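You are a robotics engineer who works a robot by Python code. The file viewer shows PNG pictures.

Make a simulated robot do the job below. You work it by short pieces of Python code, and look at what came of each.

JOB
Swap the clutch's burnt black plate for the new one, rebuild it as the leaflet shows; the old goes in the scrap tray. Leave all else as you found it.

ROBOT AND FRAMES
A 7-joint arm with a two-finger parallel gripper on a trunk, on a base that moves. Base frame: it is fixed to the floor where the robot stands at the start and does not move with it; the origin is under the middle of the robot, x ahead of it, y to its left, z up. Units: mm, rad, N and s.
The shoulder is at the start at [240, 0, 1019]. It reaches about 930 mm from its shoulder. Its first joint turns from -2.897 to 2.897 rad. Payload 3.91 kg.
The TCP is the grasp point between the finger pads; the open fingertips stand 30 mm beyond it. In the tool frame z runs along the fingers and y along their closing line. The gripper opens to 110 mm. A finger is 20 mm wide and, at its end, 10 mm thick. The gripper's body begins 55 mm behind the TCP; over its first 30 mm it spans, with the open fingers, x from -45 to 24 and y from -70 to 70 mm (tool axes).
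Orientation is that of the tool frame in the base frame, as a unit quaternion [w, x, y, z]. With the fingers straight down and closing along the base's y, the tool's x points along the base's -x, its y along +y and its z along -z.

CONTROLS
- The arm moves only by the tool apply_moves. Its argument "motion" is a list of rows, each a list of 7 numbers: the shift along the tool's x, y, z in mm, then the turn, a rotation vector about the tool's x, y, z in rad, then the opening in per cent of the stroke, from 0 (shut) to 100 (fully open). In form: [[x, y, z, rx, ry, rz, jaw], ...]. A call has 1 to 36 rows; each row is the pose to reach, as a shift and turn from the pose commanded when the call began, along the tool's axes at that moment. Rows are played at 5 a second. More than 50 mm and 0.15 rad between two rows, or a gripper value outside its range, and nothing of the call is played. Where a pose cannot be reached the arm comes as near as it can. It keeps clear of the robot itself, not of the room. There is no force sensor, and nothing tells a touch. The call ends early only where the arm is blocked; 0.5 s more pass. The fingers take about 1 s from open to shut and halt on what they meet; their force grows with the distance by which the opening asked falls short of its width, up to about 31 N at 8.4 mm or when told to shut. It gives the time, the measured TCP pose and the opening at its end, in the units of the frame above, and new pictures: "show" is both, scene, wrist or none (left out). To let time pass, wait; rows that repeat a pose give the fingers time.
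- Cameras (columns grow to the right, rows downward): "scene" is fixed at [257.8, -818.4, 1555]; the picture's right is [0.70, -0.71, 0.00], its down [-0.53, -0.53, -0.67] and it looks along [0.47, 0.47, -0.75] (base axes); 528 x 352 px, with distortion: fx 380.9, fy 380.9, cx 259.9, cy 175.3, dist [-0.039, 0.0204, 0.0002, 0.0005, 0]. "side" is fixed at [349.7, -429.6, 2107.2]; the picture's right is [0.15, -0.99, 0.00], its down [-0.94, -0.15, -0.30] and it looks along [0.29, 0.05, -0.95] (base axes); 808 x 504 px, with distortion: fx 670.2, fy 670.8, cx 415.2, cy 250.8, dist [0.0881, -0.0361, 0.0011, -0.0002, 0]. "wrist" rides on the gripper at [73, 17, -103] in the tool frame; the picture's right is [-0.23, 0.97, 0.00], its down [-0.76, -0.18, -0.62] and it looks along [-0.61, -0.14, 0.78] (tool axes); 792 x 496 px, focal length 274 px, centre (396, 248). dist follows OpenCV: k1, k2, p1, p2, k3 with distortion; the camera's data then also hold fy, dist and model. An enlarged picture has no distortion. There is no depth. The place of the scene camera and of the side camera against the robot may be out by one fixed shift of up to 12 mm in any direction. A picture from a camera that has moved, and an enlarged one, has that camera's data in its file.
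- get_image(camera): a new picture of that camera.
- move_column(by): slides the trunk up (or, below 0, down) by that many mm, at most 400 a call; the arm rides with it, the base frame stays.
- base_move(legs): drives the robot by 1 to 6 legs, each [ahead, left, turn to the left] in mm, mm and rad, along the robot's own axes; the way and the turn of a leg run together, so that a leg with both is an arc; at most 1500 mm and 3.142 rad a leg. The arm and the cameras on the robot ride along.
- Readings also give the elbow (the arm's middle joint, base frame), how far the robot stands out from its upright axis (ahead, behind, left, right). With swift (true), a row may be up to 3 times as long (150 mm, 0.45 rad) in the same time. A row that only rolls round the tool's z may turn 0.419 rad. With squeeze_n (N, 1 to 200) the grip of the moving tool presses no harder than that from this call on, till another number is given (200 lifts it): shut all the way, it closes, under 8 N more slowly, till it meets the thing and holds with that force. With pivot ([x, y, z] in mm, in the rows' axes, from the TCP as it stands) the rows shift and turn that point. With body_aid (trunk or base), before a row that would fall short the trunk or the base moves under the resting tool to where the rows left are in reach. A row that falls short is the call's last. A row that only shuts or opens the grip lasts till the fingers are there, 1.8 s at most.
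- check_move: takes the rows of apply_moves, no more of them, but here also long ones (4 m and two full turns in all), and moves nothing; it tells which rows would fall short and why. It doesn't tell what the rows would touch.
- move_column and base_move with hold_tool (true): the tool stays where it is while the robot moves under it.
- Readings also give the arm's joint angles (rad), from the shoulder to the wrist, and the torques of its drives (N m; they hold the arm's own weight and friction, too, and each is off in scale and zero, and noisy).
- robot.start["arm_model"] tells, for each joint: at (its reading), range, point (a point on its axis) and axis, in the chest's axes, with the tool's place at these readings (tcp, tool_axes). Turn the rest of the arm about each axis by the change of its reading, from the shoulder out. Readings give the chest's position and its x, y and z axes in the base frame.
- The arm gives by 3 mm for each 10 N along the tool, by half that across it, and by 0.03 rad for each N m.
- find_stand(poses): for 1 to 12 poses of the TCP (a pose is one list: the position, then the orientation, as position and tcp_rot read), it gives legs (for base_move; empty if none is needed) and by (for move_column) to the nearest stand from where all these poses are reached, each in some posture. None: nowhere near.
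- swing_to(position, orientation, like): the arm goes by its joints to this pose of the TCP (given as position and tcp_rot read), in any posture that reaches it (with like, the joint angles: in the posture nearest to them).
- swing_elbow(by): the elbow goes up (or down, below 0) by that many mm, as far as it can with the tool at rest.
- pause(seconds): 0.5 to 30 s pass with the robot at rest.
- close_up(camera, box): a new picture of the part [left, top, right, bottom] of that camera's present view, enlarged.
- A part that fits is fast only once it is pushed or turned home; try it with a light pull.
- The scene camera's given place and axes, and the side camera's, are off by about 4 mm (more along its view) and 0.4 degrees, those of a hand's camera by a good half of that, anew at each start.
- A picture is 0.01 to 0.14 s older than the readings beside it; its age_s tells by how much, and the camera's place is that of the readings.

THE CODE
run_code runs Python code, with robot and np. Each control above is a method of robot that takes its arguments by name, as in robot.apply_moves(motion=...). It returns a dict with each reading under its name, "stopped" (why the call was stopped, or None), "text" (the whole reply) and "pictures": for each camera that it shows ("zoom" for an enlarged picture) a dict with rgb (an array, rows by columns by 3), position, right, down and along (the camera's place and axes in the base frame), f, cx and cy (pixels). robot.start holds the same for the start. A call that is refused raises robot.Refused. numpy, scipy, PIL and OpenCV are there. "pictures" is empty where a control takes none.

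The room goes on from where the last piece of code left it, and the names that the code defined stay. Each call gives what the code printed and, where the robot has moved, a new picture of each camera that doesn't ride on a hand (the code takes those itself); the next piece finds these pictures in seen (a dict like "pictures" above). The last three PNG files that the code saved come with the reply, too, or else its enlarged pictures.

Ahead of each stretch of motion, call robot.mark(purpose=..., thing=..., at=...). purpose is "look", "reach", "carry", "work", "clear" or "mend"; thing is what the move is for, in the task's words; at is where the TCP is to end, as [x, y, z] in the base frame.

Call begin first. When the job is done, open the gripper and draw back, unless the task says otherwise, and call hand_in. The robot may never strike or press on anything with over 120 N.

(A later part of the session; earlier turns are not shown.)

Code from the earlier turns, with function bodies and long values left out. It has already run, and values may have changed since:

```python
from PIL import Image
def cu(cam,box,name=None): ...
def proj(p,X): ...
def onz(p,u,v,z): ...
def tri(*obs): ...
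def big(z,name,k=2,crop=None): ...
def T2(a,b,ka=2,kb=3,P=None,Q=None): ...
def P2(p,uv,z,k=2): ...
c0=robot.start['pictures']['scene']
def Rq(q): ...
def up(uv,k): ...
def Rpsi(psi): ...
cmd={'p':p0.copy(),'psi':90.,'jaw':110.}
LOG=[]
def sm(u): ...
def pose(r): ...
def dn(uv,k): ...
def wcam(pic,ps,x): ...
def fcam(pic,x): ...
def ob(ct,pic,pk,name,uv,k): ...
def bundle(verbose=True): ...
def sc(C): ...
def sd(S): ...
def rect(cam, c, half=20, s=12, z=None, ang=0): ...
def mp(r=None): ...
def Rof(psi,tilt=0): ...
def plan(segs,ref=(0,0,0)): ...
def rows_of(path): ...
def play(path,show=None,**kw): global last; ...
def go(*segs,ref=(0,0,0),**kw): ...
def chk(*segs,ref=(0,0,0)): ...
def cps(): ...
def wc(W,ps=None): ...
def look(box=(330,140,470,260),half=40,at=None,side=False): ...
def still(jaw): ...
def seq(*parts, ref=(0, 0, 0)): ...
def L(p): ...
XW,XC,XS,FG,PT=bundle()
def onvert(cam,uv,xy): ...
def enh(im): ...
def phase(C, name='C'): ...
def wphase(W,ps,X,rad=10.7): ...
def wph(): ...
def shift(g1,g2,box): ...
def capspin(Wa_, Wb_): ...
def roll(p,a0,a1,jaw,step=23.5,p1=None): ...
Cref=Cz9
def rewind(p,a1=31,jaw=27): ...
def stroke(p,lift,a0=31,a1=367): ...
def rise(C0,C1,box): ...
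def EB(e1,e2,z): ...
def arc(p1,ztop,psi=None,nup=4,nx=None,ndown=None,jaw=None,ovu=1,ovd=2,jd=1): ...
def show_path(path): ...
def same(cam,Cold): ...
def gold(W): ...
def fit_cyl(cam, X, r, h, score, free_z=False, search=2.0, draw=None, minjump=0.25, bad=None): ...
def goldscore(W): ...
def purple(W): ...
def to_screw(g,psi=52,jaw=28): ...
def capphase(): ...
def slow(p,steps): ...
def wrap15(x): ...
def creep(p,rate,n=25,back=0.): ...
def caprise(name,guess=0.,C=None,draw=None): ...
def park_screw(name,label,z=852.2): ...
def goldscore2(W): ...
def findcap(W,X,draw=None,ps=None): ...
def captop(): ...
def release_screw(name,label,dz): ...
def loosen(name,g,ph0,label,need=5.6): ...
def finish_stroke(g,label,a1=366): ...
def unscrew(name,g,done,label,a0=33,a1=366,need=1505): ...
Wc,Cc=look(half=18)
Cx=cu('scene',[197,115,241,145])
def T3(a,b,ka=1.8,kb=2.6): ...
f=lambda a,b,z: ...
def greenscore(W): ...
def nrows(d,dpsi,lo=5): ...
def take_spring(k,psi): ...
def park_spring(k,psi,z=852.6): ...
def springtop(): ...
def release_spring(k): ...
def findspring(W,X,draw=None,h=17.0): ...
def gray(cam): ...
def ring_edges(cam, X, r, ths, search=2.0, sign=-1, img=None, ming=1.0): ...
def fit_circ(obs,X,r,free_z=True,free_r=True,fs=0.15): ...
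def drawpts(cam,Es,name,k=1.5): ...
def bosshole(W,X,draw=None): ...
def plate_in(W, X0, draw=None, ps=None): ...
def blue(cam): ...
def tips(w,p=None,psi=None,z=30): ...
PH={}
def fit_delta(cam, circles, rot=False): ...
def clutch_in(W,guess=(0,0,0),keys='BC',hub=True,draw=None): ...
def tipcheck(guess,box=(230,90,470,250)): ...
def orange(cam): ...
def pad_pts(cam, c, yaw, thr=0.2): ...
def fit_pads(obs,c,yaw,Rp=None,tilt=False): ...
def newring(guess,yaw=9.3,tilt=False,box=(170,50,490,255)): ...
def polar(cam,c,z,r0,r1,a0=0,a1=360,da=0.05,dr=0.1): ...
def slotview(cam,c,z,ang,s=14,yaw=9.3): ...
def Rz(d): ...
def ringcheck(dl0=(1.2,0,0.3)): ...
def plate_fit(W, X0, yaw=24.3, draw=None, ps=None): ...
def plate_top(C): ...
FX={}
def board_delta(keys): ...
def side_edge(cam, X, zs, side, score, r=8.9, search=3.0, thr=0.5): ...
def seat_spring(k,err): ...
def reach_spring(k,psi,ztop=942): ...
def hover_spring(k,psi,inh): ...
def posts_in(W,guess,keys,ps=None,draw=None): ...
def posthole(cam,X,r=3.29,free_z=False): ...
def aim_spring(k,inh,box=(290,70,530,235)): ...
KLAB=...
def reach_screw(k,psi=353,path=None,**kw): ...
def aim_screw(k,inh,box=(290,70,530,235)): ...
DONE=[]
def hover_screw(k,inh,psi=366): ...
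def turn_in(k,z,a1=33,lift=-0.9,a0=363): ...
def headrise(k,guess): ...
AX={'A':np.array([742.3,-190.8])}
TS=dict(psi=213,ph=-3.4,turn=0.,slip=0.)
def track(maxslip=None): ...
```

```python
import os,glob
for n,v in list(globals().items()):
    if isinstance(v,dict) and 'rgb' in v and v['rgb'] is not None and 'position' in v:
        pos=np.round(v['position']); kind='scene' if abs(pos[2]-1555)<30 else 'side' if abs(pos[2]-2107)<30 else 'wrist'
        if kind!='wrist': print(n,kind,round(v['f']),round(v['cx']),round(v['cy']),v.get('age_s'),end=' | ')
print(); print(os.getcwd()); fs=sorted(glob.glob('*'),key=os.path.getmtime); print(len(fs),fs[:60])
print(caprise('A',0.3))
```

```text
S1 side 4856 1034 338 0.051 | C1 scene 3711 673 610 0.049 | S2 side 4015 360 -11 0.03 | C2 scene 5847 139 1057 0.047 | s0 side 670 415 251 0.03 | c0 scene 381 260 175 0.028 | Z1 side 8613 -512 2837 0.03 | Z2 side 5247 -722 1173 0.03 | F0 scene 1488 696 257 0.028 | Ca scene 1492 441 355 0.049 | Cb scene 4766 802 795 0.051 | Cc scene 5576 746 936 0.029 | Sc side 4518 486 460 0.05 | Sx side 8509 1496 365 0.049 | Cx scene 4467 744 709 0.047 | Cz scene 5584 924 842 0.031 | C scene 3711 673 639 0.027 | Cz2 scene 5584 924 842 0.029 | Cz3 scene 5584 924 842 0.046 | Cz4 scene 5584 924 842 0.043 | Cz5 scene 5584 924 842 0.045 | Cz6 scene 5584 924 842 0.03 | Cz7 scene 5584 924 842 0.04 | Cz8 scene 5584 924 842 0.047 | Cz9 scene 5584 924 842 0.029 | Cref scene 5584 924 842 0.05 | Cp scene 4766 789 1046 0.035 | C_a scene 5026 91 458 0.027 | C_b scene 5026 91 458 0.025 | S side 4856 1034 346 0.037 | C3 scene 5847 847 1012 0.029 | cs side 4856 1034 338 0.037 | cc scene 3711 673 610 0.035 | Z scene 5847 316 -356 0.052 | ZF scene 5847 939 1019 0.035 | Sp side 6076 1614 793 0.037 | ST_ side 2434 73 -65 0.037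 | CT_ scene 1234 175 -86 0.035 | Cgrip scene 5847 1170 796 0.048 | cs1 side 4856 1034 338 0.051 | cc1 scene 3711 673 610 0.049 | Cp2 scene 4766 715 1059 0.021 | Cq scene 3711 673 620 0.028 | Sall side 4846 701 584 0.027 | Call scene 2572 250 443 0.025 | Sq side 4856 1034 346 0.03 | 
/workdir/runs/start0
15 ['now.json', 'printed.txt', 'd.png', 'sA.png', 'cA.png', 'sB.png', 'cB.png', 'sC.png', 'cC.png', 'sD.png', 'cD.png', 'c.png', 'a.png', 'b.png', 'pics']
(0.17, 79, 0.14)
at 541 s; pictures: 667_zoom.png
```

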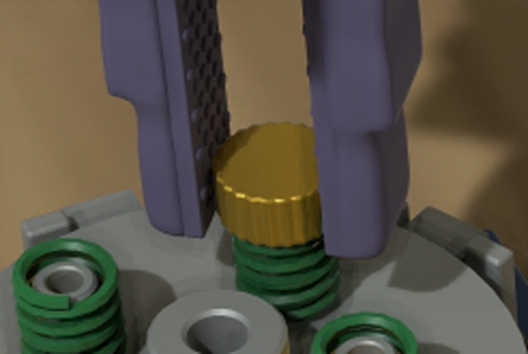

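```python
def rise_in(C,k,guess=0.3):
    X0=np.r_[PH[k][:2],903.8]; cam=sc(C); X,info=fit_cyl(cam,X0+[0,0,guess],10.65,10,goldscore2(C),bad=purple(C),search=1.6)
    r=onvert(cam,proj(cam,X)[0],X0); return round(r[2]-903.8,2),round(np.linalg.norm((r-X0)[:2]),2),info['n'],info['near'],info['far']
for n in ['Cx','Cc','Cz','Cz5','Cz9','Cref']:
    out=[]
    for k in 'ABCD':
        try: out.append((k,*rise_in(globals()[n],k)))
        except Exception as e: out.append((k,None))
    print(n,out)
c=proj(sc(c0),PT['A'])[0]; Cn=cu('scene',[int(c[0]-18),int(c[1]-8),int(c[0]+18),int(c[1]+16)]); print('now',rise_in(Cn,'A'))
Image.fromarray(np.vstack([np.hstack([Cx['rgb'][:350,:528],Cc['rgb'][:350,:528]]),np.hstack([Cref['rgb'][:350,:528],Cn['rgb'][:350,:528]])])).save('a.png')
```

```text
Cx [('A', None), ('B', None), ('C', None), ('D', None)]
Cc [('A', None), ('B', np.float64(4.26), np.float64(0.51), 19, 0.06, -0.02), ('C', None), ('D', None)]
Cz [('A', np.float64(0.6), np.float64(0.01), 19, 0.04, None), ('B', np.float64(0.41), np.float64(0.09), 104, -0.43, -0.25), ('C', np.float64(0.58), np.float64(0.06), 86, -0.55, -0.16), ('D', np.float64(0.37), np.float64(0.31), 24, 0.03, None)]
Cz5 [('A', np.float64(0.52), np.float64(0.2), 23, -0.05, None), ('B', np.float64(0.43), np.float64(0.2), 103, -0.45, -0.23), ('C', np.float64(0.96), np.float64(0.27), 50, -0.06, -0.04), ('D', None)]
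Cz9 [('A', np.float64(0.77), np.float64(0.29), 32, -0.04, None), ('B', np.float64(0.61), np.float64(0.26), 104, -0.31, -0.28), ('C', np.float64(4.81), np.float64(0.16), 15, 0.03, -0.03), ('D', np.float64(0.79), np.float64(0.24), 8, -0.0, None)]
Cref [('A', np.float64(0.7), np.float64(0.01), 29, -0.03, None), ('B', np.float64(0.61), np.float64(0.25), 104, -0.3, -0.31), ('C', np.float64(1.89), np.float64(0.68), 55, -0.09, -0.07), ('D', np.float64(0.7), np.float64(0.27), 8, 0.0, None)]
now (np.float64(0.22), np.float64(0.22), 79, -0.17, -0.12)
at 541 s; pictures: a.png
```

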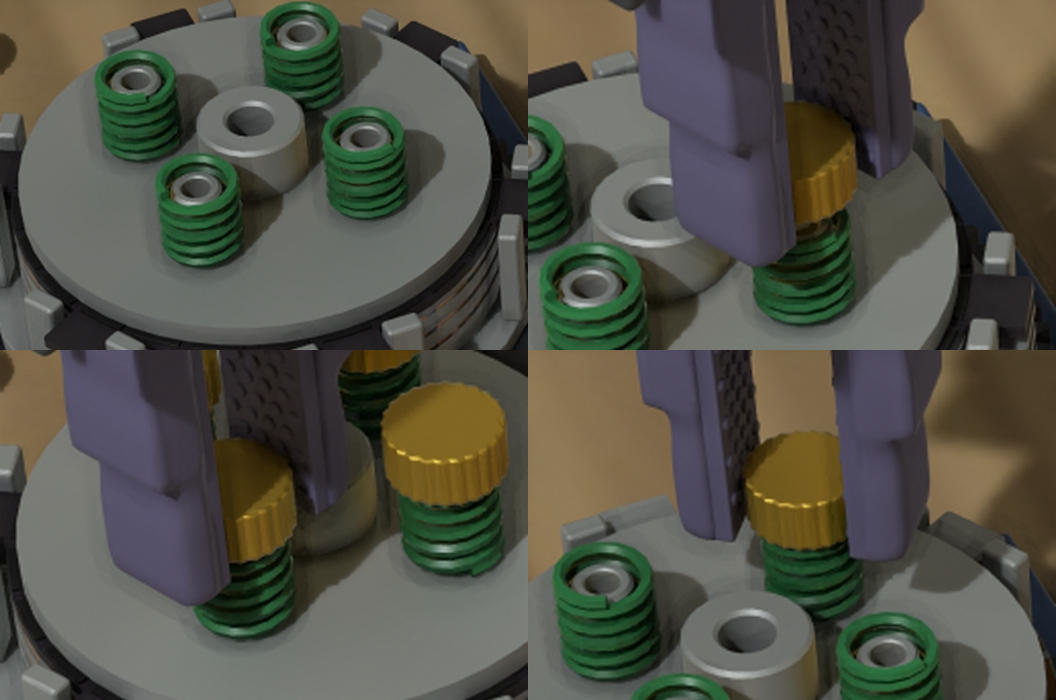

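```python
for i in range(3):
    slow(cmd['p'],[-1.0]*10); s=track()
```

```text
t 542.9 n 10 cmd [ 742.3 -190.8  924.6] 113.0 0 meas-cmd [-0.7  0.3 -1.3] rot mrad [-4.32  1.16 13.36] w 19.9 tq [-0.91, 21.96, -10.23, -1.62, 0.04, 0.42, 0.33] 
   hand 113 screw turn 85.3 slip 14.7 (+1.2) tq7 0.33 w 19.9
t 545.0 n 10 cmd [ 742.3 -190.8  924.6] 103.0 0 meas-cmd [-0.5  0.3 -1.3] rot mrad [-0.45  3.97 13.63] w 19.9 tq [-0.62, 22.31, -10.15, -1.72, 0.15, 0.53, 0.3] 
   hand 103 screw turn 94.1 slip 15.9 (+1.2) tq7 0.30 w 19.9
t 547.2 n 10 cmd [ 742.3 -190.8  924.6] 93.0 0 meas-cmd [-0.6  0.4 -1.4] rot mrad [2.   0.05 7.62] w 19.9 tq [-0.2, 22.42, -10.21, -1.26, -0.09, 0.35, 0.33] 
   hand 93 screw turn 103.5 slip 16.5 (+0.6) tq7 0.33 w 19.9
at 547 s; pictures: scene, side, 670_zoom.png, 672_zoom.png, 674_zoom.png
```

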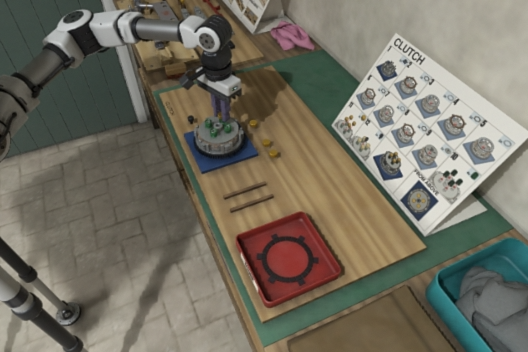

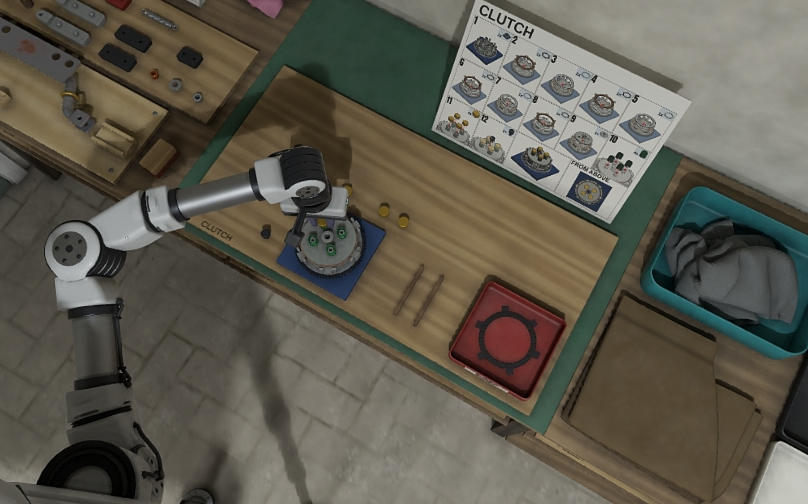

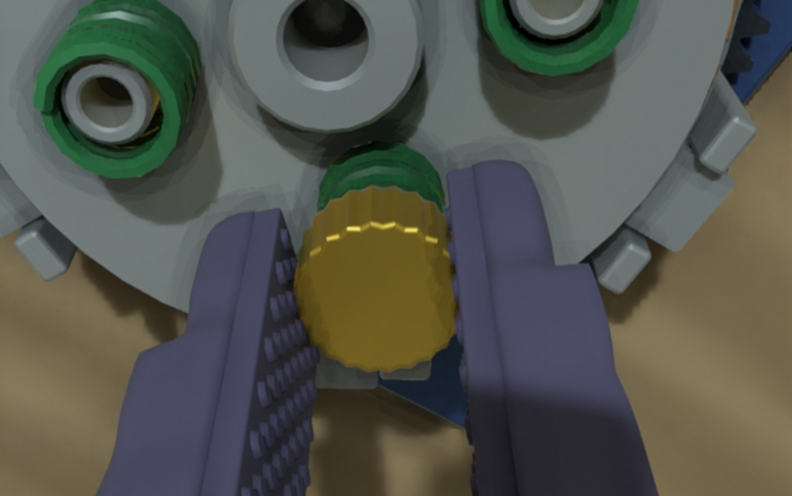

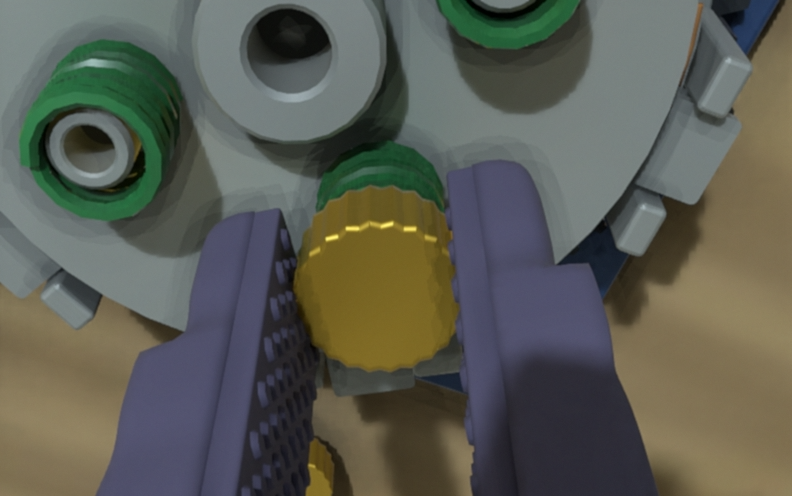

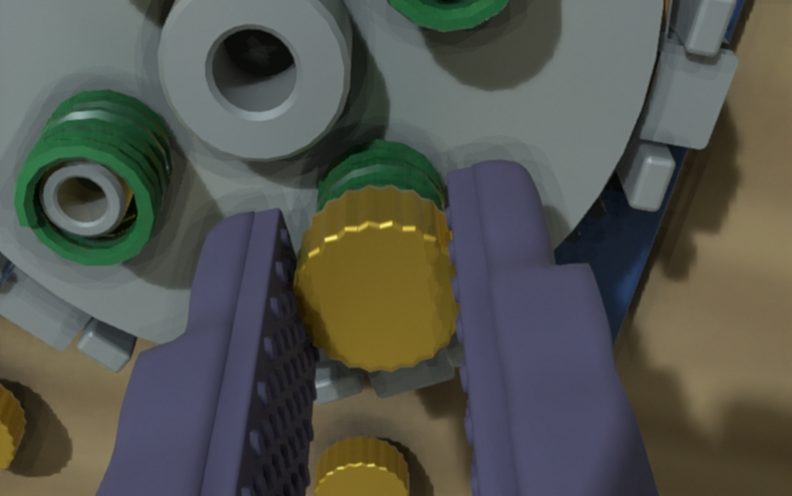

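```python
for i in range(5):
    slow(cmd['p'],[-1.0]*10); s=track()
    if s>5: break
headrise('A',0.3)
```

```text
t 549.5 n 10 cmd [ 742.3 -190.8  924.6] 83.0 0 meas-cmd [-0.5  0.4 -1.4] rot mrad [ 0.24  3.99 10.07] w 19.9 tq [0.15, 22.95, -11.77, -2.27, 0.35, -0.39, 0.38] 
   hand 83 screw turn 113.3 slip 16.7 (+0.2) tq7 0.38 w 19.9
t 551.7 n 10 cmd [ 742.3 -190.8  924.6] 73.0 0 meas-cmd [-0.5  0.6 -1.4] rot mrad [-1.98  0.3   9.8 ] w 20.0 tq [-0.89, 21.65, -10.69, -1.0, -0.07, 0.11, 0.35] 
   hand 73 screw turn 122.5 slip 17.5 (+0.8) tq7 0.35 w 20.0
t 553.8 n 10 cmd [ 742.3 -190.8  924.6] 63.0 0 meas-cmd [-0.4  0.6 -1.4] rot mrad [ 0.47  1.95 17.19] w 20.0 tq [1.01, 22.57, -10.87, -1.33, 0.2, -0.58, 0.37] 
   hand 63 screw turn 132.3 slip 17.7 (+0.2) tq7 0.37 w 20.0
t 556.0 n 10 cmd [ 742.3 -190.8  924.6] 53.0 0 meas-cmd [-0.4  0.7 -1.5] rot mrad [-0.63  4.43  7.33] w 20.0 tq [0.44, 22.2, -10.73, -1.55, 0.35, -0.52, 0.41] 
   hand 53 screw turn 141.5 slip 18.5 (+0.8) tq7 0.41 w 20.0
t 558.2 n 10 cmd [ 742.3 -190.8  924.6] 43.0 0 meas-cmd [-0.2  0.7 -1.5] rot mrad [3.43 2.87 8.42] w 20.0 tq [0.1, 22.07, -10.43, -1.01, 0.05, 0.29, 0.4] 
   hand 43 screw turn 150.8 slip 19.2 (+0.7) tq7 0.40 w 20.0
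   rise 0.46 side 0.05 {'n': 15, 'near': 0.0, 'far': 0.06, 'rms': 0.16, 'phase': -4.9}
at 558 s; pictures: scene, side, b.png
```

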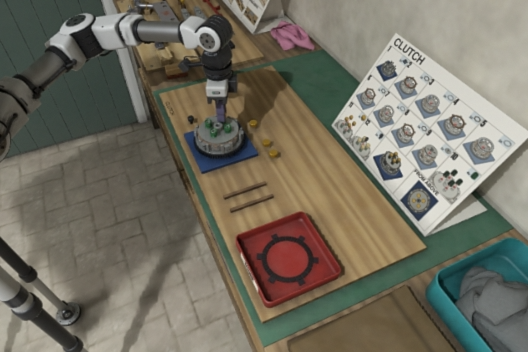

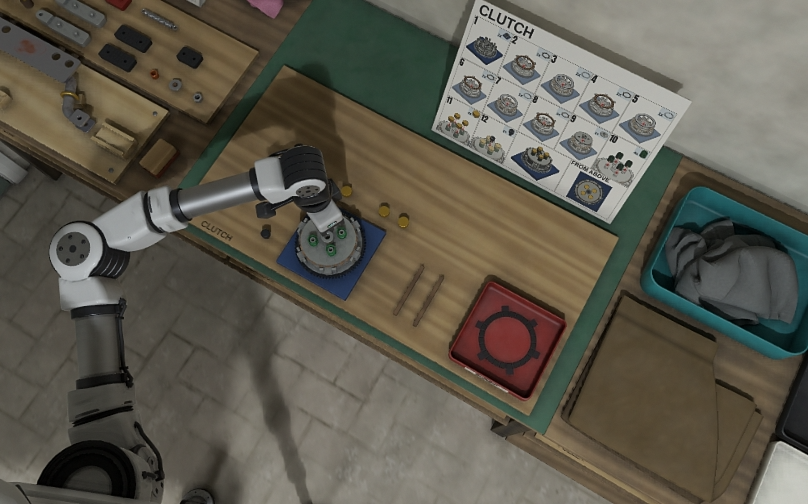

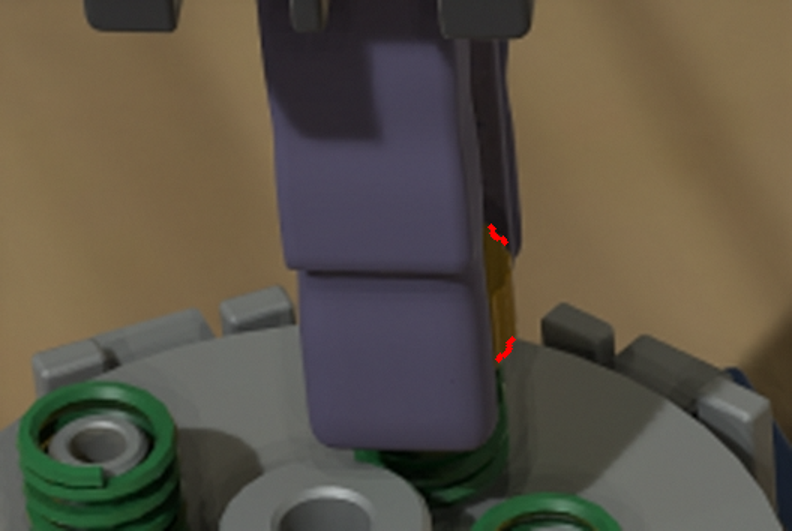

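```python
for c_,r_ in LOG:
    t=r_['time_s']
    if t<377 and c_['p'][2]>915 and c_['p'][2]<935 and c_['tilt']==0:
        k=min('ABCD',key=lambda q:np.linalg.norm(PT[q][:2]-c_['p'][:2]))
        print(k,t,'psi %.0f z %.1f jaw %s tq7 %.2f w %.1f'%(c_['psi'],c_['p'][2],c_['jaw'],r_['joint torques'][6],r_['gripper_width']),end=' | ')
```

```text
Traceback (most recent call last):
  File "code154", line 3, in <module>
    if t<377 and c_['p'][2]>915 and c_['p'][2]<935 and c_['tilt']==0:
                                                       ~~^^^^^^^^
KeyError: 'tilt'
at 558 s; pictures: none, as the robot has not moved
```

```python
for c_,r_ in LOG:
    t=r_['time_s']
    if t<377 and c_['p'][2]>915 and c_['p'][2]<935 and c_.get('tilt',0)==0:
        k=min('ABCD',key=lambda q:np.linalg.norm(PT[q][:2]-c_['p'][:2]))
        print(k,t,'psi %.0f z %.1f j%s tq %.2f w %.1f'%(c_['psi'],c_['p'][2],c_['jaw'],r_['joint torques'][6],r_['gripper_width']),end=' | ')
```

```text
C 4.1 psi 114 z 922.8 j38 tq 0.04 w 37.8 | C 4.9 psi 114 z 922.8 j0 tq 0.00 w 20.1 | C 5.4 psi 114 z 926.8 j0 tq -0.01 w 20.1 | C 6.9 psi 150 z 924.8 j0 tq -0.40 w 20.2 | C 7.8 psi 149 z 931.8 j0 tq -0.01 w 20.2 | C 10.6 psi 124 z 921.8 j0 tq 0.31 w 20.4 | C 11.9 psi 144 z 919.8 j0 tq -0.19 w 20.2 | C 12.9 psi 157 z 921.8 j0 tq -0.35 w 20.6 | C 29.8 psi 114 z 923.3 j0 tq 0.00 w 20.1 | C 32.0 psi 151 z 923.8 j0 tq -0.36 w 20.2 | C 36.2 psi 171 z 922.3 j0 tq -0.16 w 20.3 | C 43.6 psi 268 z 922.3 j0 tq -0.19 w 20.1 | C 44.4 psi 268 z 931.3 j0 tq -0.01 w 20.1 | C 45.6 psi 276 z 922.6 j0 tq -0.42 w 20.1 | C 54.8 psi 287 z 922.6 j0 tq -0.34 w 20.3 | C 60.2 psi 297 z 922.6 j0 tq -0.26 w 20.3 | C 66.1 psi 331 z 922.6 j0 tq -0.05 w 20.3 | C 67.3 psi 364 z 924.1 j0 tq -0.07 w 20.3 | C 71.5 psi 31 z 924.1 j27 tq -0.05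 w 27.3 | C 74.7 psi 204 z 926.6 j0 tq -0.04 w 20.1 | C 76.8 psi 367 z 926.6 j0 tq -0.02 w 20.1 | C 85.3 psi 367 z 927.6 j0 tq 0.01 w 20.1 | C 94.1 psi 367 z 928.6 j0 tq 0.00 w 20.4 | C 103.0 psi 367 z 929.5 j0 tq -0.06 w 20.2 | C 111.9 psi 367 z 930.5 j0 tq 0.06 w 20.3 | A 123.7 psi 52 z 924.0 j0 tq -0.02 w 20.4 | A 129.8 psi 60 z 924.0 j0 tq -0.36 w 20.3 | A 135.9 psi 63 z 924.0 j0 tq -0.32 w 20.4 | A 142.0 psi 66 z 924.0 j0 tq -0.31 w 20.3 | A 145.4 psi 367 z 924.0 j0 tq -0.05 w 20.2 | A 153.8 psi 368 z 927.1 j0 tq -0.05 w 20.1 | A 162.7 psi 368 z 928.0 j0 tq 0.02 w 20.2 | A 171.7 psi 368 z 929.0 j0 tq -0.03 w 20.4 | A 180.6 psi 368 z 930.0 j0 tq 0.03 w 20.7 | D 190.9 psi 35 z 923.9 j0 tq 0.01 w 20.5 | D 194.9 psi 366 z 923.9 j0 tq -0.29 w 20.3 | D 200.4 psi 57 z 923.9 j0 tq -0.31 w 19.7 | D 207.9 psi 68 z 923.9 j0 tq -0.38 w 20.2 | D 211.6 psi 366 z 923.9 j0 tq -0.11 w 20.1 | D 216.8 psi 33 z 923.6 j0 tq -0.03 w 20.1 | D 217.5 psi 36 z 923.6 j0 tq -0.28 w 20.1 | D 223.7 psi 44 z 923.6 j0 tq -0.35 w 20.2 | D 228.0 psi 50 z 923.6 j0 tq -0.26 w 20.2 | D 232.2 psi 61 z 923.6 j0 tq -0.27 w 20.2 | D 236.9 psi 366 z 924.6 j0 tq -0.09 w 20.2 | D 244.9 psi 367 z 927.6 j0 tq 0.01 w 20.1 | D 253.2 psi 367 z 928.5 j0 tq 0.00 w 20.2 | D 261.5 psi 367 z 929.4 j0 tq -0.01 w 20.2 | D 267.1 psi 367 z 930.3 j0 tq 0.07 w 20.2 | D 272.0 psi 367 z 930.8 j0 tq 0.07 w 20.2 | B 282.2 psi 52 z 924.1 j0 tq -0.03 w 20.1 | B 282.9 psi 54 z 924.1 j0 tq -0.25 w 20.0 | B 288.9 psi 59 z 924.1 j0 tq -0.36 w 20.0 | B 295.2 psi 62 z 924.1 j0 tq -0.44 w 20.1 | B 301.2 psi 65 z 924.1 j0 tq -0.40 w 20.1 | B 306.3 psi 69 z 924.1 j0 tq -0.37 w 20.1 | B 311.4 psi 72 z 924.1 j0 tq -0.33 w 20.2 | B 316.7 psi 75 z 924.1 j0 tq -0.35 w 20.2 | B 321.8 psi 77 z 924.1 j0 tq -0.36 w 20.4 | B 323.2 psi 98 z 924.1 j0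 tq -0.34 w 19.9 | B 328.2 psi 105 z 924.1 j0 tq -0.30 w 20.0 | B 332.3 psi 110 z 924.1 j0 tq -0.25 w 20.0 | B 336.5 psi 120 z 924.1 j0 tq -0.30 w 20.0 | B 340.5 psi 366 z 925.1 j0 tq 0.02 w 20.0 | B 348.8 psi 366 z 927.6 j0 tq -0.07 w 19.9 | B 357.1 psi 366 z 928.5 j0 tq -0.05 w 19.9 | B 365.5 psi 366 z 929.4 j0 tq 0.03 w 20.0 | B 372.7 psi 366 z 930.4 j0 tq 0.04 w 20.1 |
at 558 s; pictures: none, as the robot has not moved
```

```python
p=np.r_[AX['A'],925.0]
play(rewind(p,143))
print(caprise('A',0.3)); headrise('A',0.3); print(capphase())
c=proj(sc(c0),PT['A'])[0]; Cn=cu('scene',[int(c[0]-18),int(c[1]-8),int(c[0]+18),int(c[1]+16)]); print('now',rise_in(Cn,'A')); big(Cn,'a.png',2)
fs=sorted(glob.glob('pics/*'),key=lambda f:os.path.getmtime(f)); print(len(fs),[os.path.basename(f) for f in fs[:80]])
```

```text
t 560.4 n 8 cmd [ 742.3 -190.8  925. ] 143 0 meas-cmd [-1.5  0.4  0.4] rot mrad [-2.68  0.9  -0.41] w 27.1 tq [-1.0, 22.48, -10.01, -1.91, -0.18, 0.08, 0.0] 
(0.0, 104, 0.14)
   rise 0.09 side 0.26 {'n': 101, 'near': -0.31, 'far': -0.21, 'rms': 0.25, 'phase': -4.1}
(-3.8, array([  0.01,  -0.47, -20.3 ]), 105)
now (np.float64(0.06), np.float64(0.18), 102, -0.3, -0.19)
1244 ['011_zoom.png', '424_side.png', '106_zoom.png', '001_scene.png', '122_zoom.png', '366_zoom.png', '624_zoom.json', '458_zoom.json', '124_side.json', '681_zoom.json', '482_zoom.json', '183_side.png', '090_scene.png', '374_scene.json', '252_zoom.png', '176_zoom.json', '477_zoom.json', '090_side.json', '277_zoom.json', '107_side.json', '651_zoom.png', '232_side.json', '583_zoom.json', '475_zoom.png', '075_zoom.png', '393_zoom.json', '130_zoom.png', '021_zoom.png', '619_zoom.png', '618_zoom.json', '450_side.json', '607_zoom.png', '184_zoom.png', '178_side.png', '588_zoom.json', '675_scene.json', '414_zoom.json',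 '106_zoom.json', '557_zoom.png', '053_scene.png', '087_zoom.png', '196_side.json', '361_zoom.json', '629_zoom.png', '485_zoom.png', '101_zoom.json', '157_zoom.json', '604_zoom.png', '301_side.json', '007_zoom.json', '178_side.json', '285_zoom.png', '411_scene.json', '065_scene.json', '065_side.json', '328_side.json', '080_zoom.png', '672_zoom.json', '061_scene.json', '154_scene.png', '031_zoom.json', '301_scene.json', '458_zoom.png', '057_scene.png', '380_zoom.png', '166_zoom.json', '154_scene.json', '192_scene.png', '070_zoom.json', '064_zoom.json', '077_side.json', '460_zoom.png', '012_zoom.json', '535_zoom.json', '677_zoom.json', '446_scene.png', '221_zoom.json', '033_side.png', '300_zoom.png', '543_zoom.png']
at 560 s; pictures: scene, side, b.png, a.png
```

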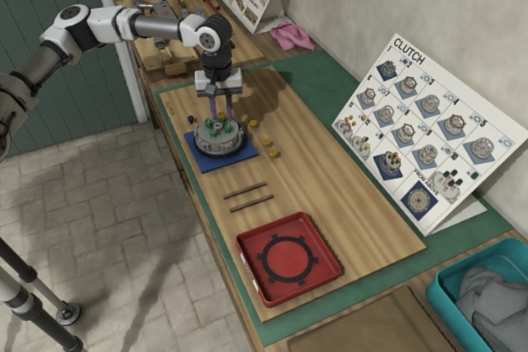

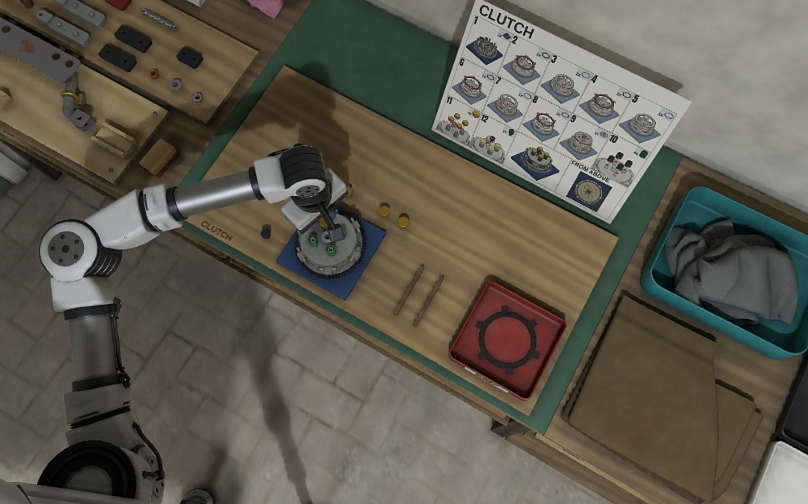

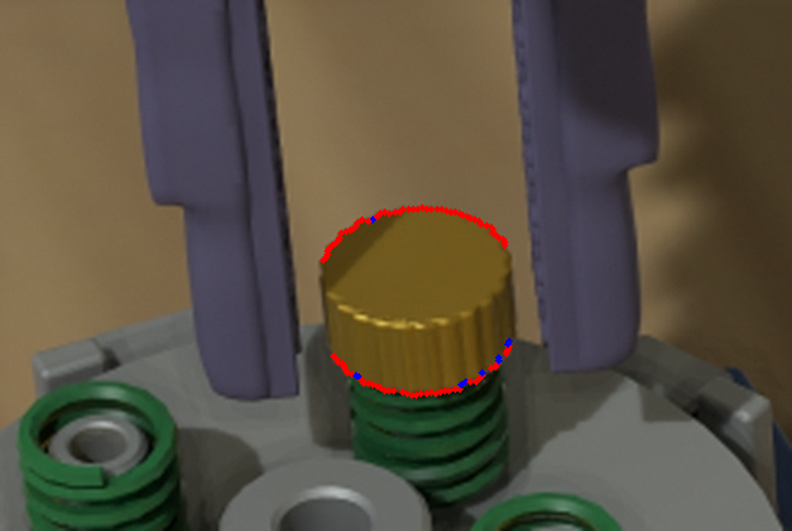

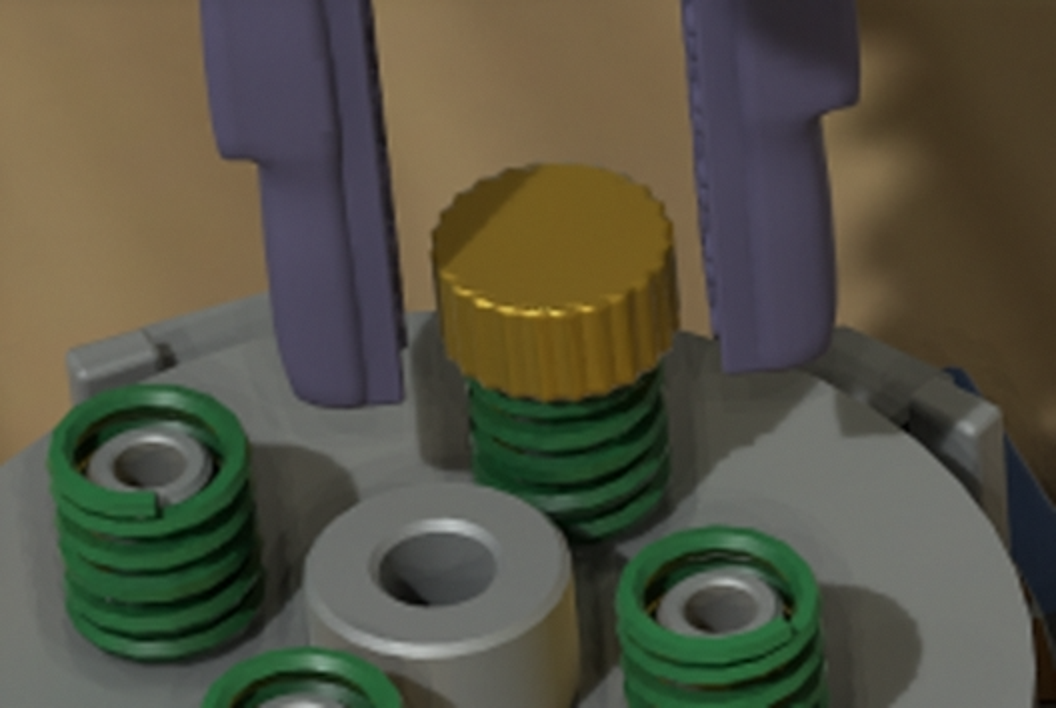

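```python
import json
print(open('pics/012_zoom.json').read()[:600])
def loadpic(n):
    j=json.load(open('pics/%03d_zoom.json'%n)); d={k:(np.array(v) if isinstance(v,list) else v) for k,v in j.items()}; d['rgb']=np.array(Image.open('pics/%03d_zoom.png'%n).convert('RGB')); return d
for n in range(1,200):
    if not os.path.exists('pics/%03d_zoom.json'%n): continue
    try:
        Z=loadpic(n)
        if abs(Z['position'][2]-1555)>30 or Z['f']<2400: continue
        out=[]
        for k in 'ABCD':
            try:
                r=rise_in(Z,k)
                if r[2]>85: out.append((k,float(r[0]),float(r[1]),r[2]))
            except Exception: pass
        if out: print(n,round(Z['f']),out)
    except Exception as e: print(n,repr(e)); break
```

```text
{"position": [349.7, -429.6, 2107.2], "right": [0.1532, -0.9882, 0.0], "down": [-0.9437, -0.1463, -0.2967], "along": [0.2932, 0.0454, -0.955], "f": 3596.2, "cx": -605.5, "cy": 696.9, "age_s": 0.03}
70 2505 [('B', 0.52, 0.25, 99), ('C', 1.23, 0.26, 92)]
75 2505 [('B', 0.58, 0.23, 99), ('C', 1.02, 0.43, 89)]
81 2505 [('B', 0.7, 0.31, 99), ('C', 1.05, 0.31, 100)]
88 2495 [('A', 0.57, 0.19, 103), ('D', 0.73, 0.24, 97)]
92 2685 [('A', 0.41, 0.34, 102), ('B', 0.32, 0.29, 90), ('C', 0.85, 0.16, 102), ('D', 0.7, 0.35, 99)]
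95 2497 [('A', 0.34, 0.37, 100), ('C', 0.95, 0.27, 94), ('D', 0.54, 0.59, 90)]
109 5584 [('B', 0.41, 0.09, 104), ('C', 0.58, 0.06, 86)]
111 5584 [('B', 0.46, 0.15, 103)]
121 5584 [('B', 0.37, 0.18, 101)]
126 5584 [('B', 0.4, 0.19, 101)]
134 5584 [('B', 0.43, 0.2, 103)]
138 5584 [('B', 0.54, 0.22, 104)]
142 5584 [('B', 0.35, 0.23, 95)]
146 5584 [('B', 0.33, 0.25, 96), ('C', 0.99, 0.17, 92)]
149 5584 [('B', 0.59, 0.26, 104)]
156 5584 [('B', 0.41, 0.28, 99)]
161 5584 [('B', 0.61, 0.25, 104)]
163 2502 [('B', 0.8, 0.5, 94)]
166 5584 [('B', 0.59, 0.24, 104)]
168 2502 [('B', 0.74, 0.47, 94)]
171 5584 [('B', 0.59, 0.24, 104)]
173 5584 [('B', 0.61, 0.26, 104)]
175 5584 [('B', 0.61, 0.26, 104)]
185 5584 [('B', 0.61, 0.28, 104)]
at 560 s; pictures: none, as the robot has not moved
```

```python
play(seq(0)); TS.update(psi=143,ph=capphase()[0],slip=0.); print(TS)
for i in range(10):
    slow(cmd['p'],[-1.0]*10); s=track()
    if s>6 and i>0: break
headrise('A',0.3)
```

```text
t 561.1 n 1 cmd [ 742.3 -190.8  925. ] 143 0 meas-cmd [-1.3  0.4  0.4] rot mrad [-1.79  3.58  2.27] w 20.0 tq [-0.27, 22.07, -9.97, -1.77, -0.28, 0.42, 0.12] 
{'psi': 143, 'ph': -3.4, 'turn': np.float64(150.8), 'slip': 0.0}
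t 563.3 n 10 cmd [ 742.3 -190.8  925. ] 133.0 0 meas-cmd [-1.  -0.8 -0.4] rot mrad [ 0.73 -1.86 13.86] w 19.9 tq [-0.6, 21.63, -10.75, -1.01, -0.02, 0.08, 0.41] 
   hand 133 screw turn 154.2 slip 6.6 (+6.6) tq7 0.41 w 19.9
t 565.5 n 10 cmd [ 742.3 -190.8  925. ] 123.0 0 meas-cmd [-1.2 -0.7 -0.5] rot mrad [ 1.7  -5.75  8.1 ] w 20.0 tq [-1.1, 21.34, -10.4, -0.2, -0.45, 0.95, 0.42] 
   hand 123 screw turn 162.8 slip 8.0 (+1.4) tq7 0.42 w 20.0
t 567.7 n 10 cmd [ 742.3 -190.8  925. ] 113.0 0 meas-cmd [-1.  -0.6 -0.5] rot mrad [-4.32  1.16 13.77] w 20.0 tq [-0.52, 21.72, -10.57, -1.04, -0.08, 0.14, 0.52] 
   hand 113 screw turn 172.0 slip 8.8 (+0.8) tq7 0.52 w 20.0
t 570.2 n 10 cmd [ 742.3 -190.8  925. ] 103.0 0 meas-cmd [-0.9 -0.6 -0.5] rot mrad [ 2.44 -3.75  9.66] w 20.4 tq [1.47, 21.93, -10.63, 0.35, -0.69, -0.07, 0.37] 
   hand 103 screw turn 175.1 slip 15.7 (+6.9) tq7 0.37 w 20.4
   rise 0.18 side 0.35 {'n': 60, 'near': -0.08, 'far': -0.1, 'rms': 0.14, 'phase': 3.5}
at 570 s; pictures: scene, side, b.png
```

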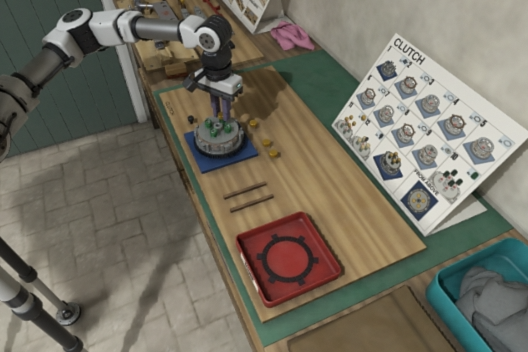

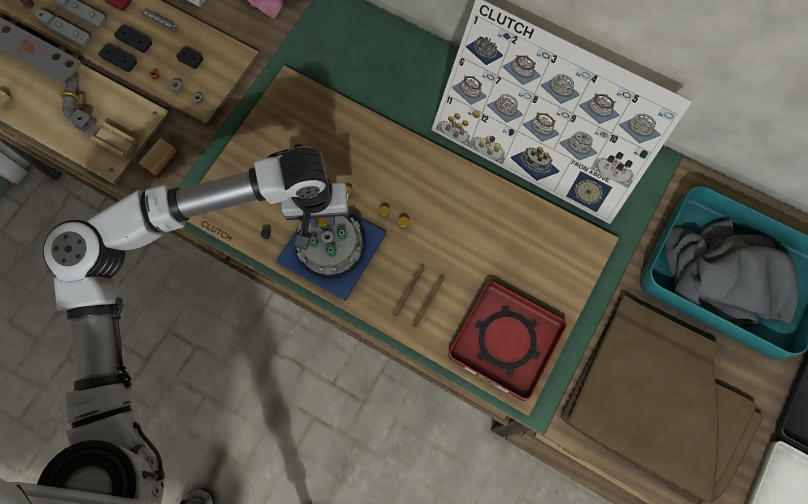

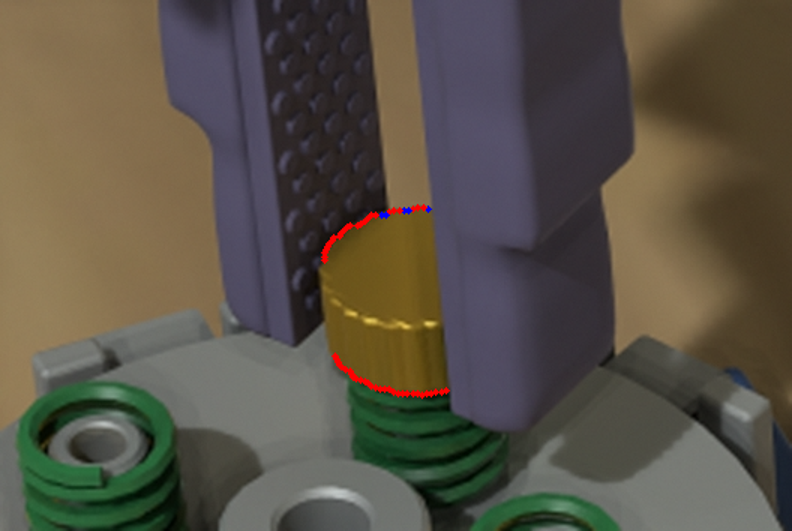

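```python
DONE.append('A')
def from_screw(psi):
    def f(g):
        n=max(int(np.ceil(abs(cmd['psi']-psi)*1.5/24)),14); nh=n-7
        segs=[dict(p=np.r_[cmd['p'][:2],948],n=4),dict(p=np.r_[g[:2],948],n=nh,ov=1),dict(p=g+[0,0,15],n=6,ov=2),dict(psi=psi,n=n,ov=n)]
        return plan(segs)
    return f
def leave(k):
    robot.mark(purpose='clear',thing=KLAB[k],at=L(cmd['p'])); play(seq(28))
leave('A'); print(capphase()); headrise('A',0.1)
for e in from_screw(353)(np.r_[FX['sC'][:2],852]): print(np.round(e[0]),round(e[1]),end='; ')
inh=reach_screw('C',path=from_screw(353),swift=True); print(inh)
```

```text
t 570.9 n 1 cmd [ 742.3 -190.8  925. ] 103.0 0 meas-cmd [-1.2 -1.1 -0.5] rot mrad [ 2.21 -1.76 -2.49] w 28.7 tq [-0.56, 21.68, -10.52, -1.36, -0.11, 0.2, 0.05] 
(2.9, array([  0.46,   0.53, -20.3 ]), 105)
   rise 0.08 side 0.41 {'n': 72, 'near': -0.1, 'far': -0.15, 'rms': 0.18, 'phase': 3.4}
[ 742. -191.  929.] 106; [ 742. -191.  936.] 114; [ 742. -191.  944.] 126; [ 744. -196.  948.] 142; [ 748. -209.  948.] 161; [ 754. -229.  948.] 182; [ 762. -252.  948.] 205; [ 769. -276.  948.] 228; [ 777. -299.  948.] 251; [ 783. -318.  948.] 274; [ 787. -332.  942.] 295; [ 789. -337.  927.] 314; [ 789. -337.  908.] 330; [ 789. -337.  888.] 342; [ 789. -337.  873.] 350; [ 789. -337.  867.] 353; t 574.6 n 16 cmd [ 789.26 -336.67  867.  ] 353.0 0.0 meas-cmd [-1.46 -1.23 -0.5 ] rot mrad [ 1.33 -1.5   1.84] w 28.7 tq [-0.86, 26.97, -8.78, -3.14, 0.0, 0.1, 0.08] 
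   screw [ 788.34 -336.47  831.6 ] [-0.93  0.2 ] {'n': 106, 'near': -0.05, 'far': -0.0, 'rms': 0.1, 'phase': -5.2}
t 576.2 n 5 cmd [ 788.89 -336.59  852.  ] 353.0 0.0 meas-cmd [-0.79 -0.81 -1.2 ] rot mrad [ 1.32 -1.5   0.51] w 20.5 tq [-0.74, 26.36, -8.45, -3.69, -0.04, 0.16, 0.02] 
   top [ 788.5  -336.88  831.59] [0.08, 0.08] in hand [ -0.39  -0.29 -20.41] 96 52 0.2
[-0.34 -0.35 20.41]
at 576 s; pictures: scene, side, b.png, c.png, a.png
```

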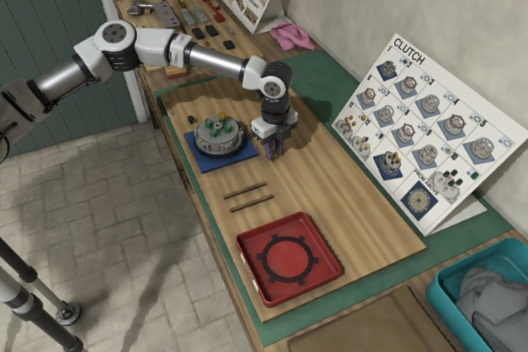

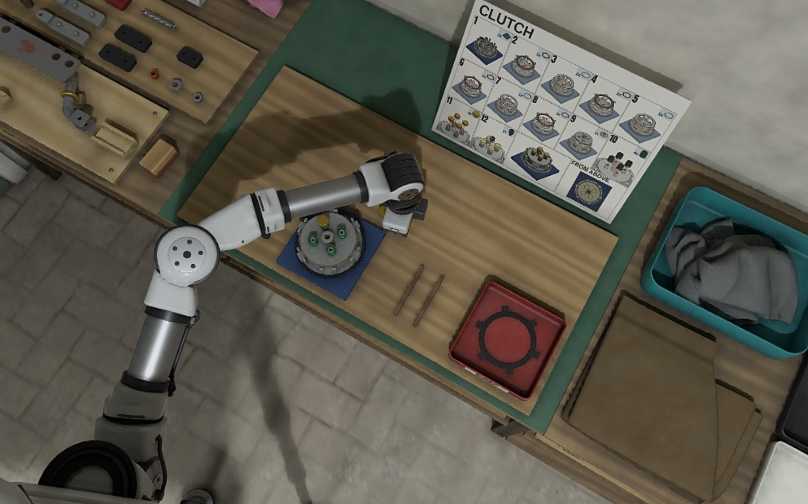

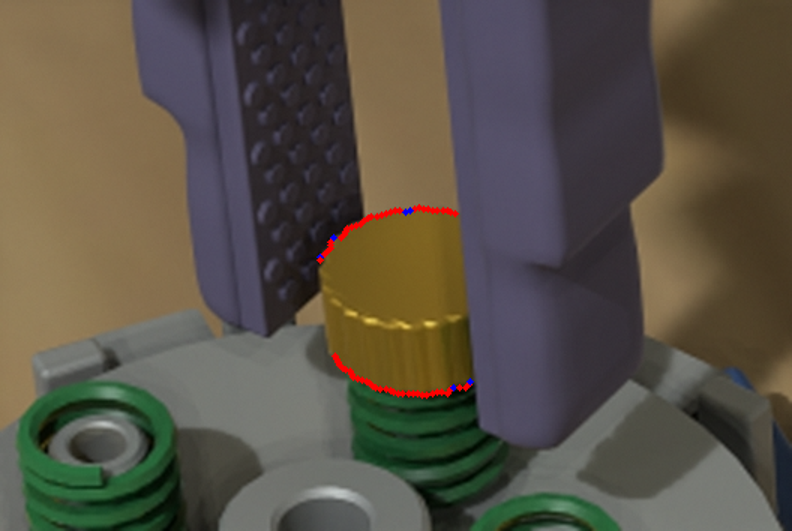

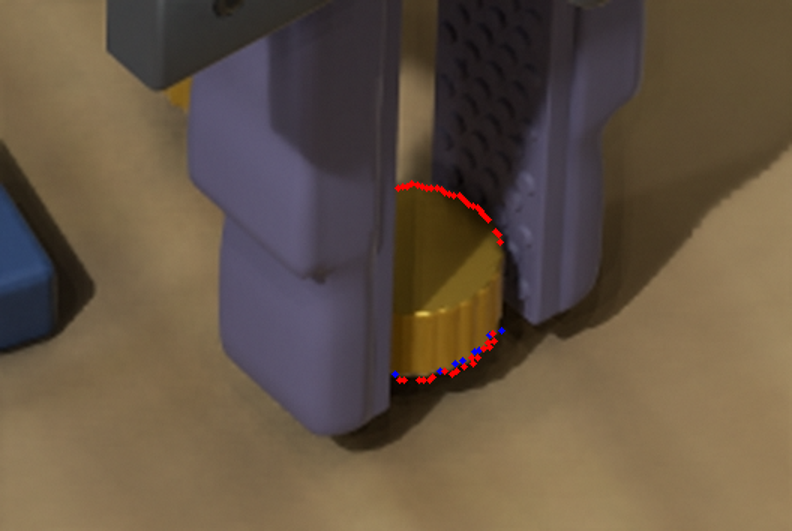

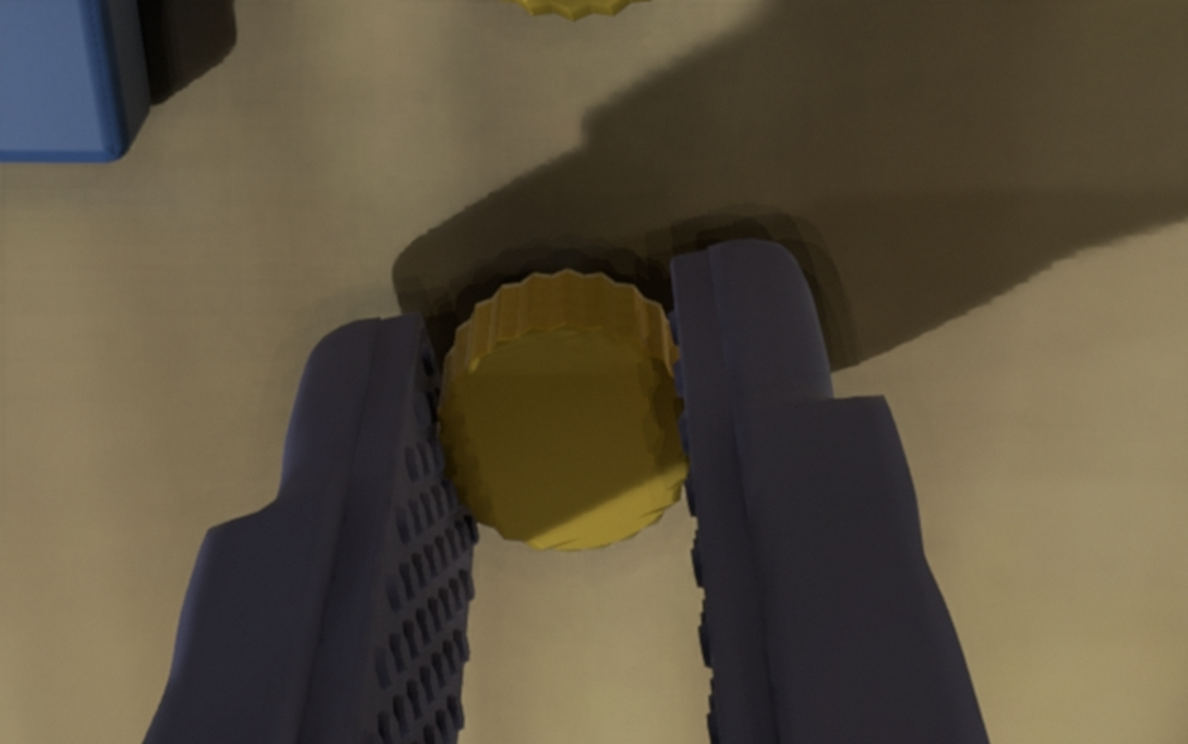

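```python
inh=np.array([0.0,-0.1,19.9])
err,d,et=hover_screw('C',inh)
```

```text
t 579.3 n 14 cmd [ 691.86 -214.33  931.6 ] 366.0 0.0 meas-cmd [-0.66 -0.37  0.  ] rot mrad [-1.19 -4.31 -2.82] w 20.5 tq [-0.83, 19.2, -9.51, -3.36, -0.02, 0.06, 0.03] 
   posts BD [0.69 0.46 1.12] 0.15 0.064
   head in tool [-0.14 -0.23 19.9 ] {'n': 83, 'near': -0.18, 'far': -0.05, 'rms': 0.1, 'phase': -6.8} 
   head minus post [ 0.36 -0.44] rise 6.8
   scene camera: head minus post [0.85 1.45] {'n': 50, 'near': -0.08, 'far': -0.06, 'rms': 0.19, 'phase': -6.1}
   both: head minus post [0.27 0.32] rise 7.9 [0.21, 0.21] in tool [ 0.63 -0.24 18.8 ]
at 579 s; pictures: scene, side, a.png, c.png, b.png
```

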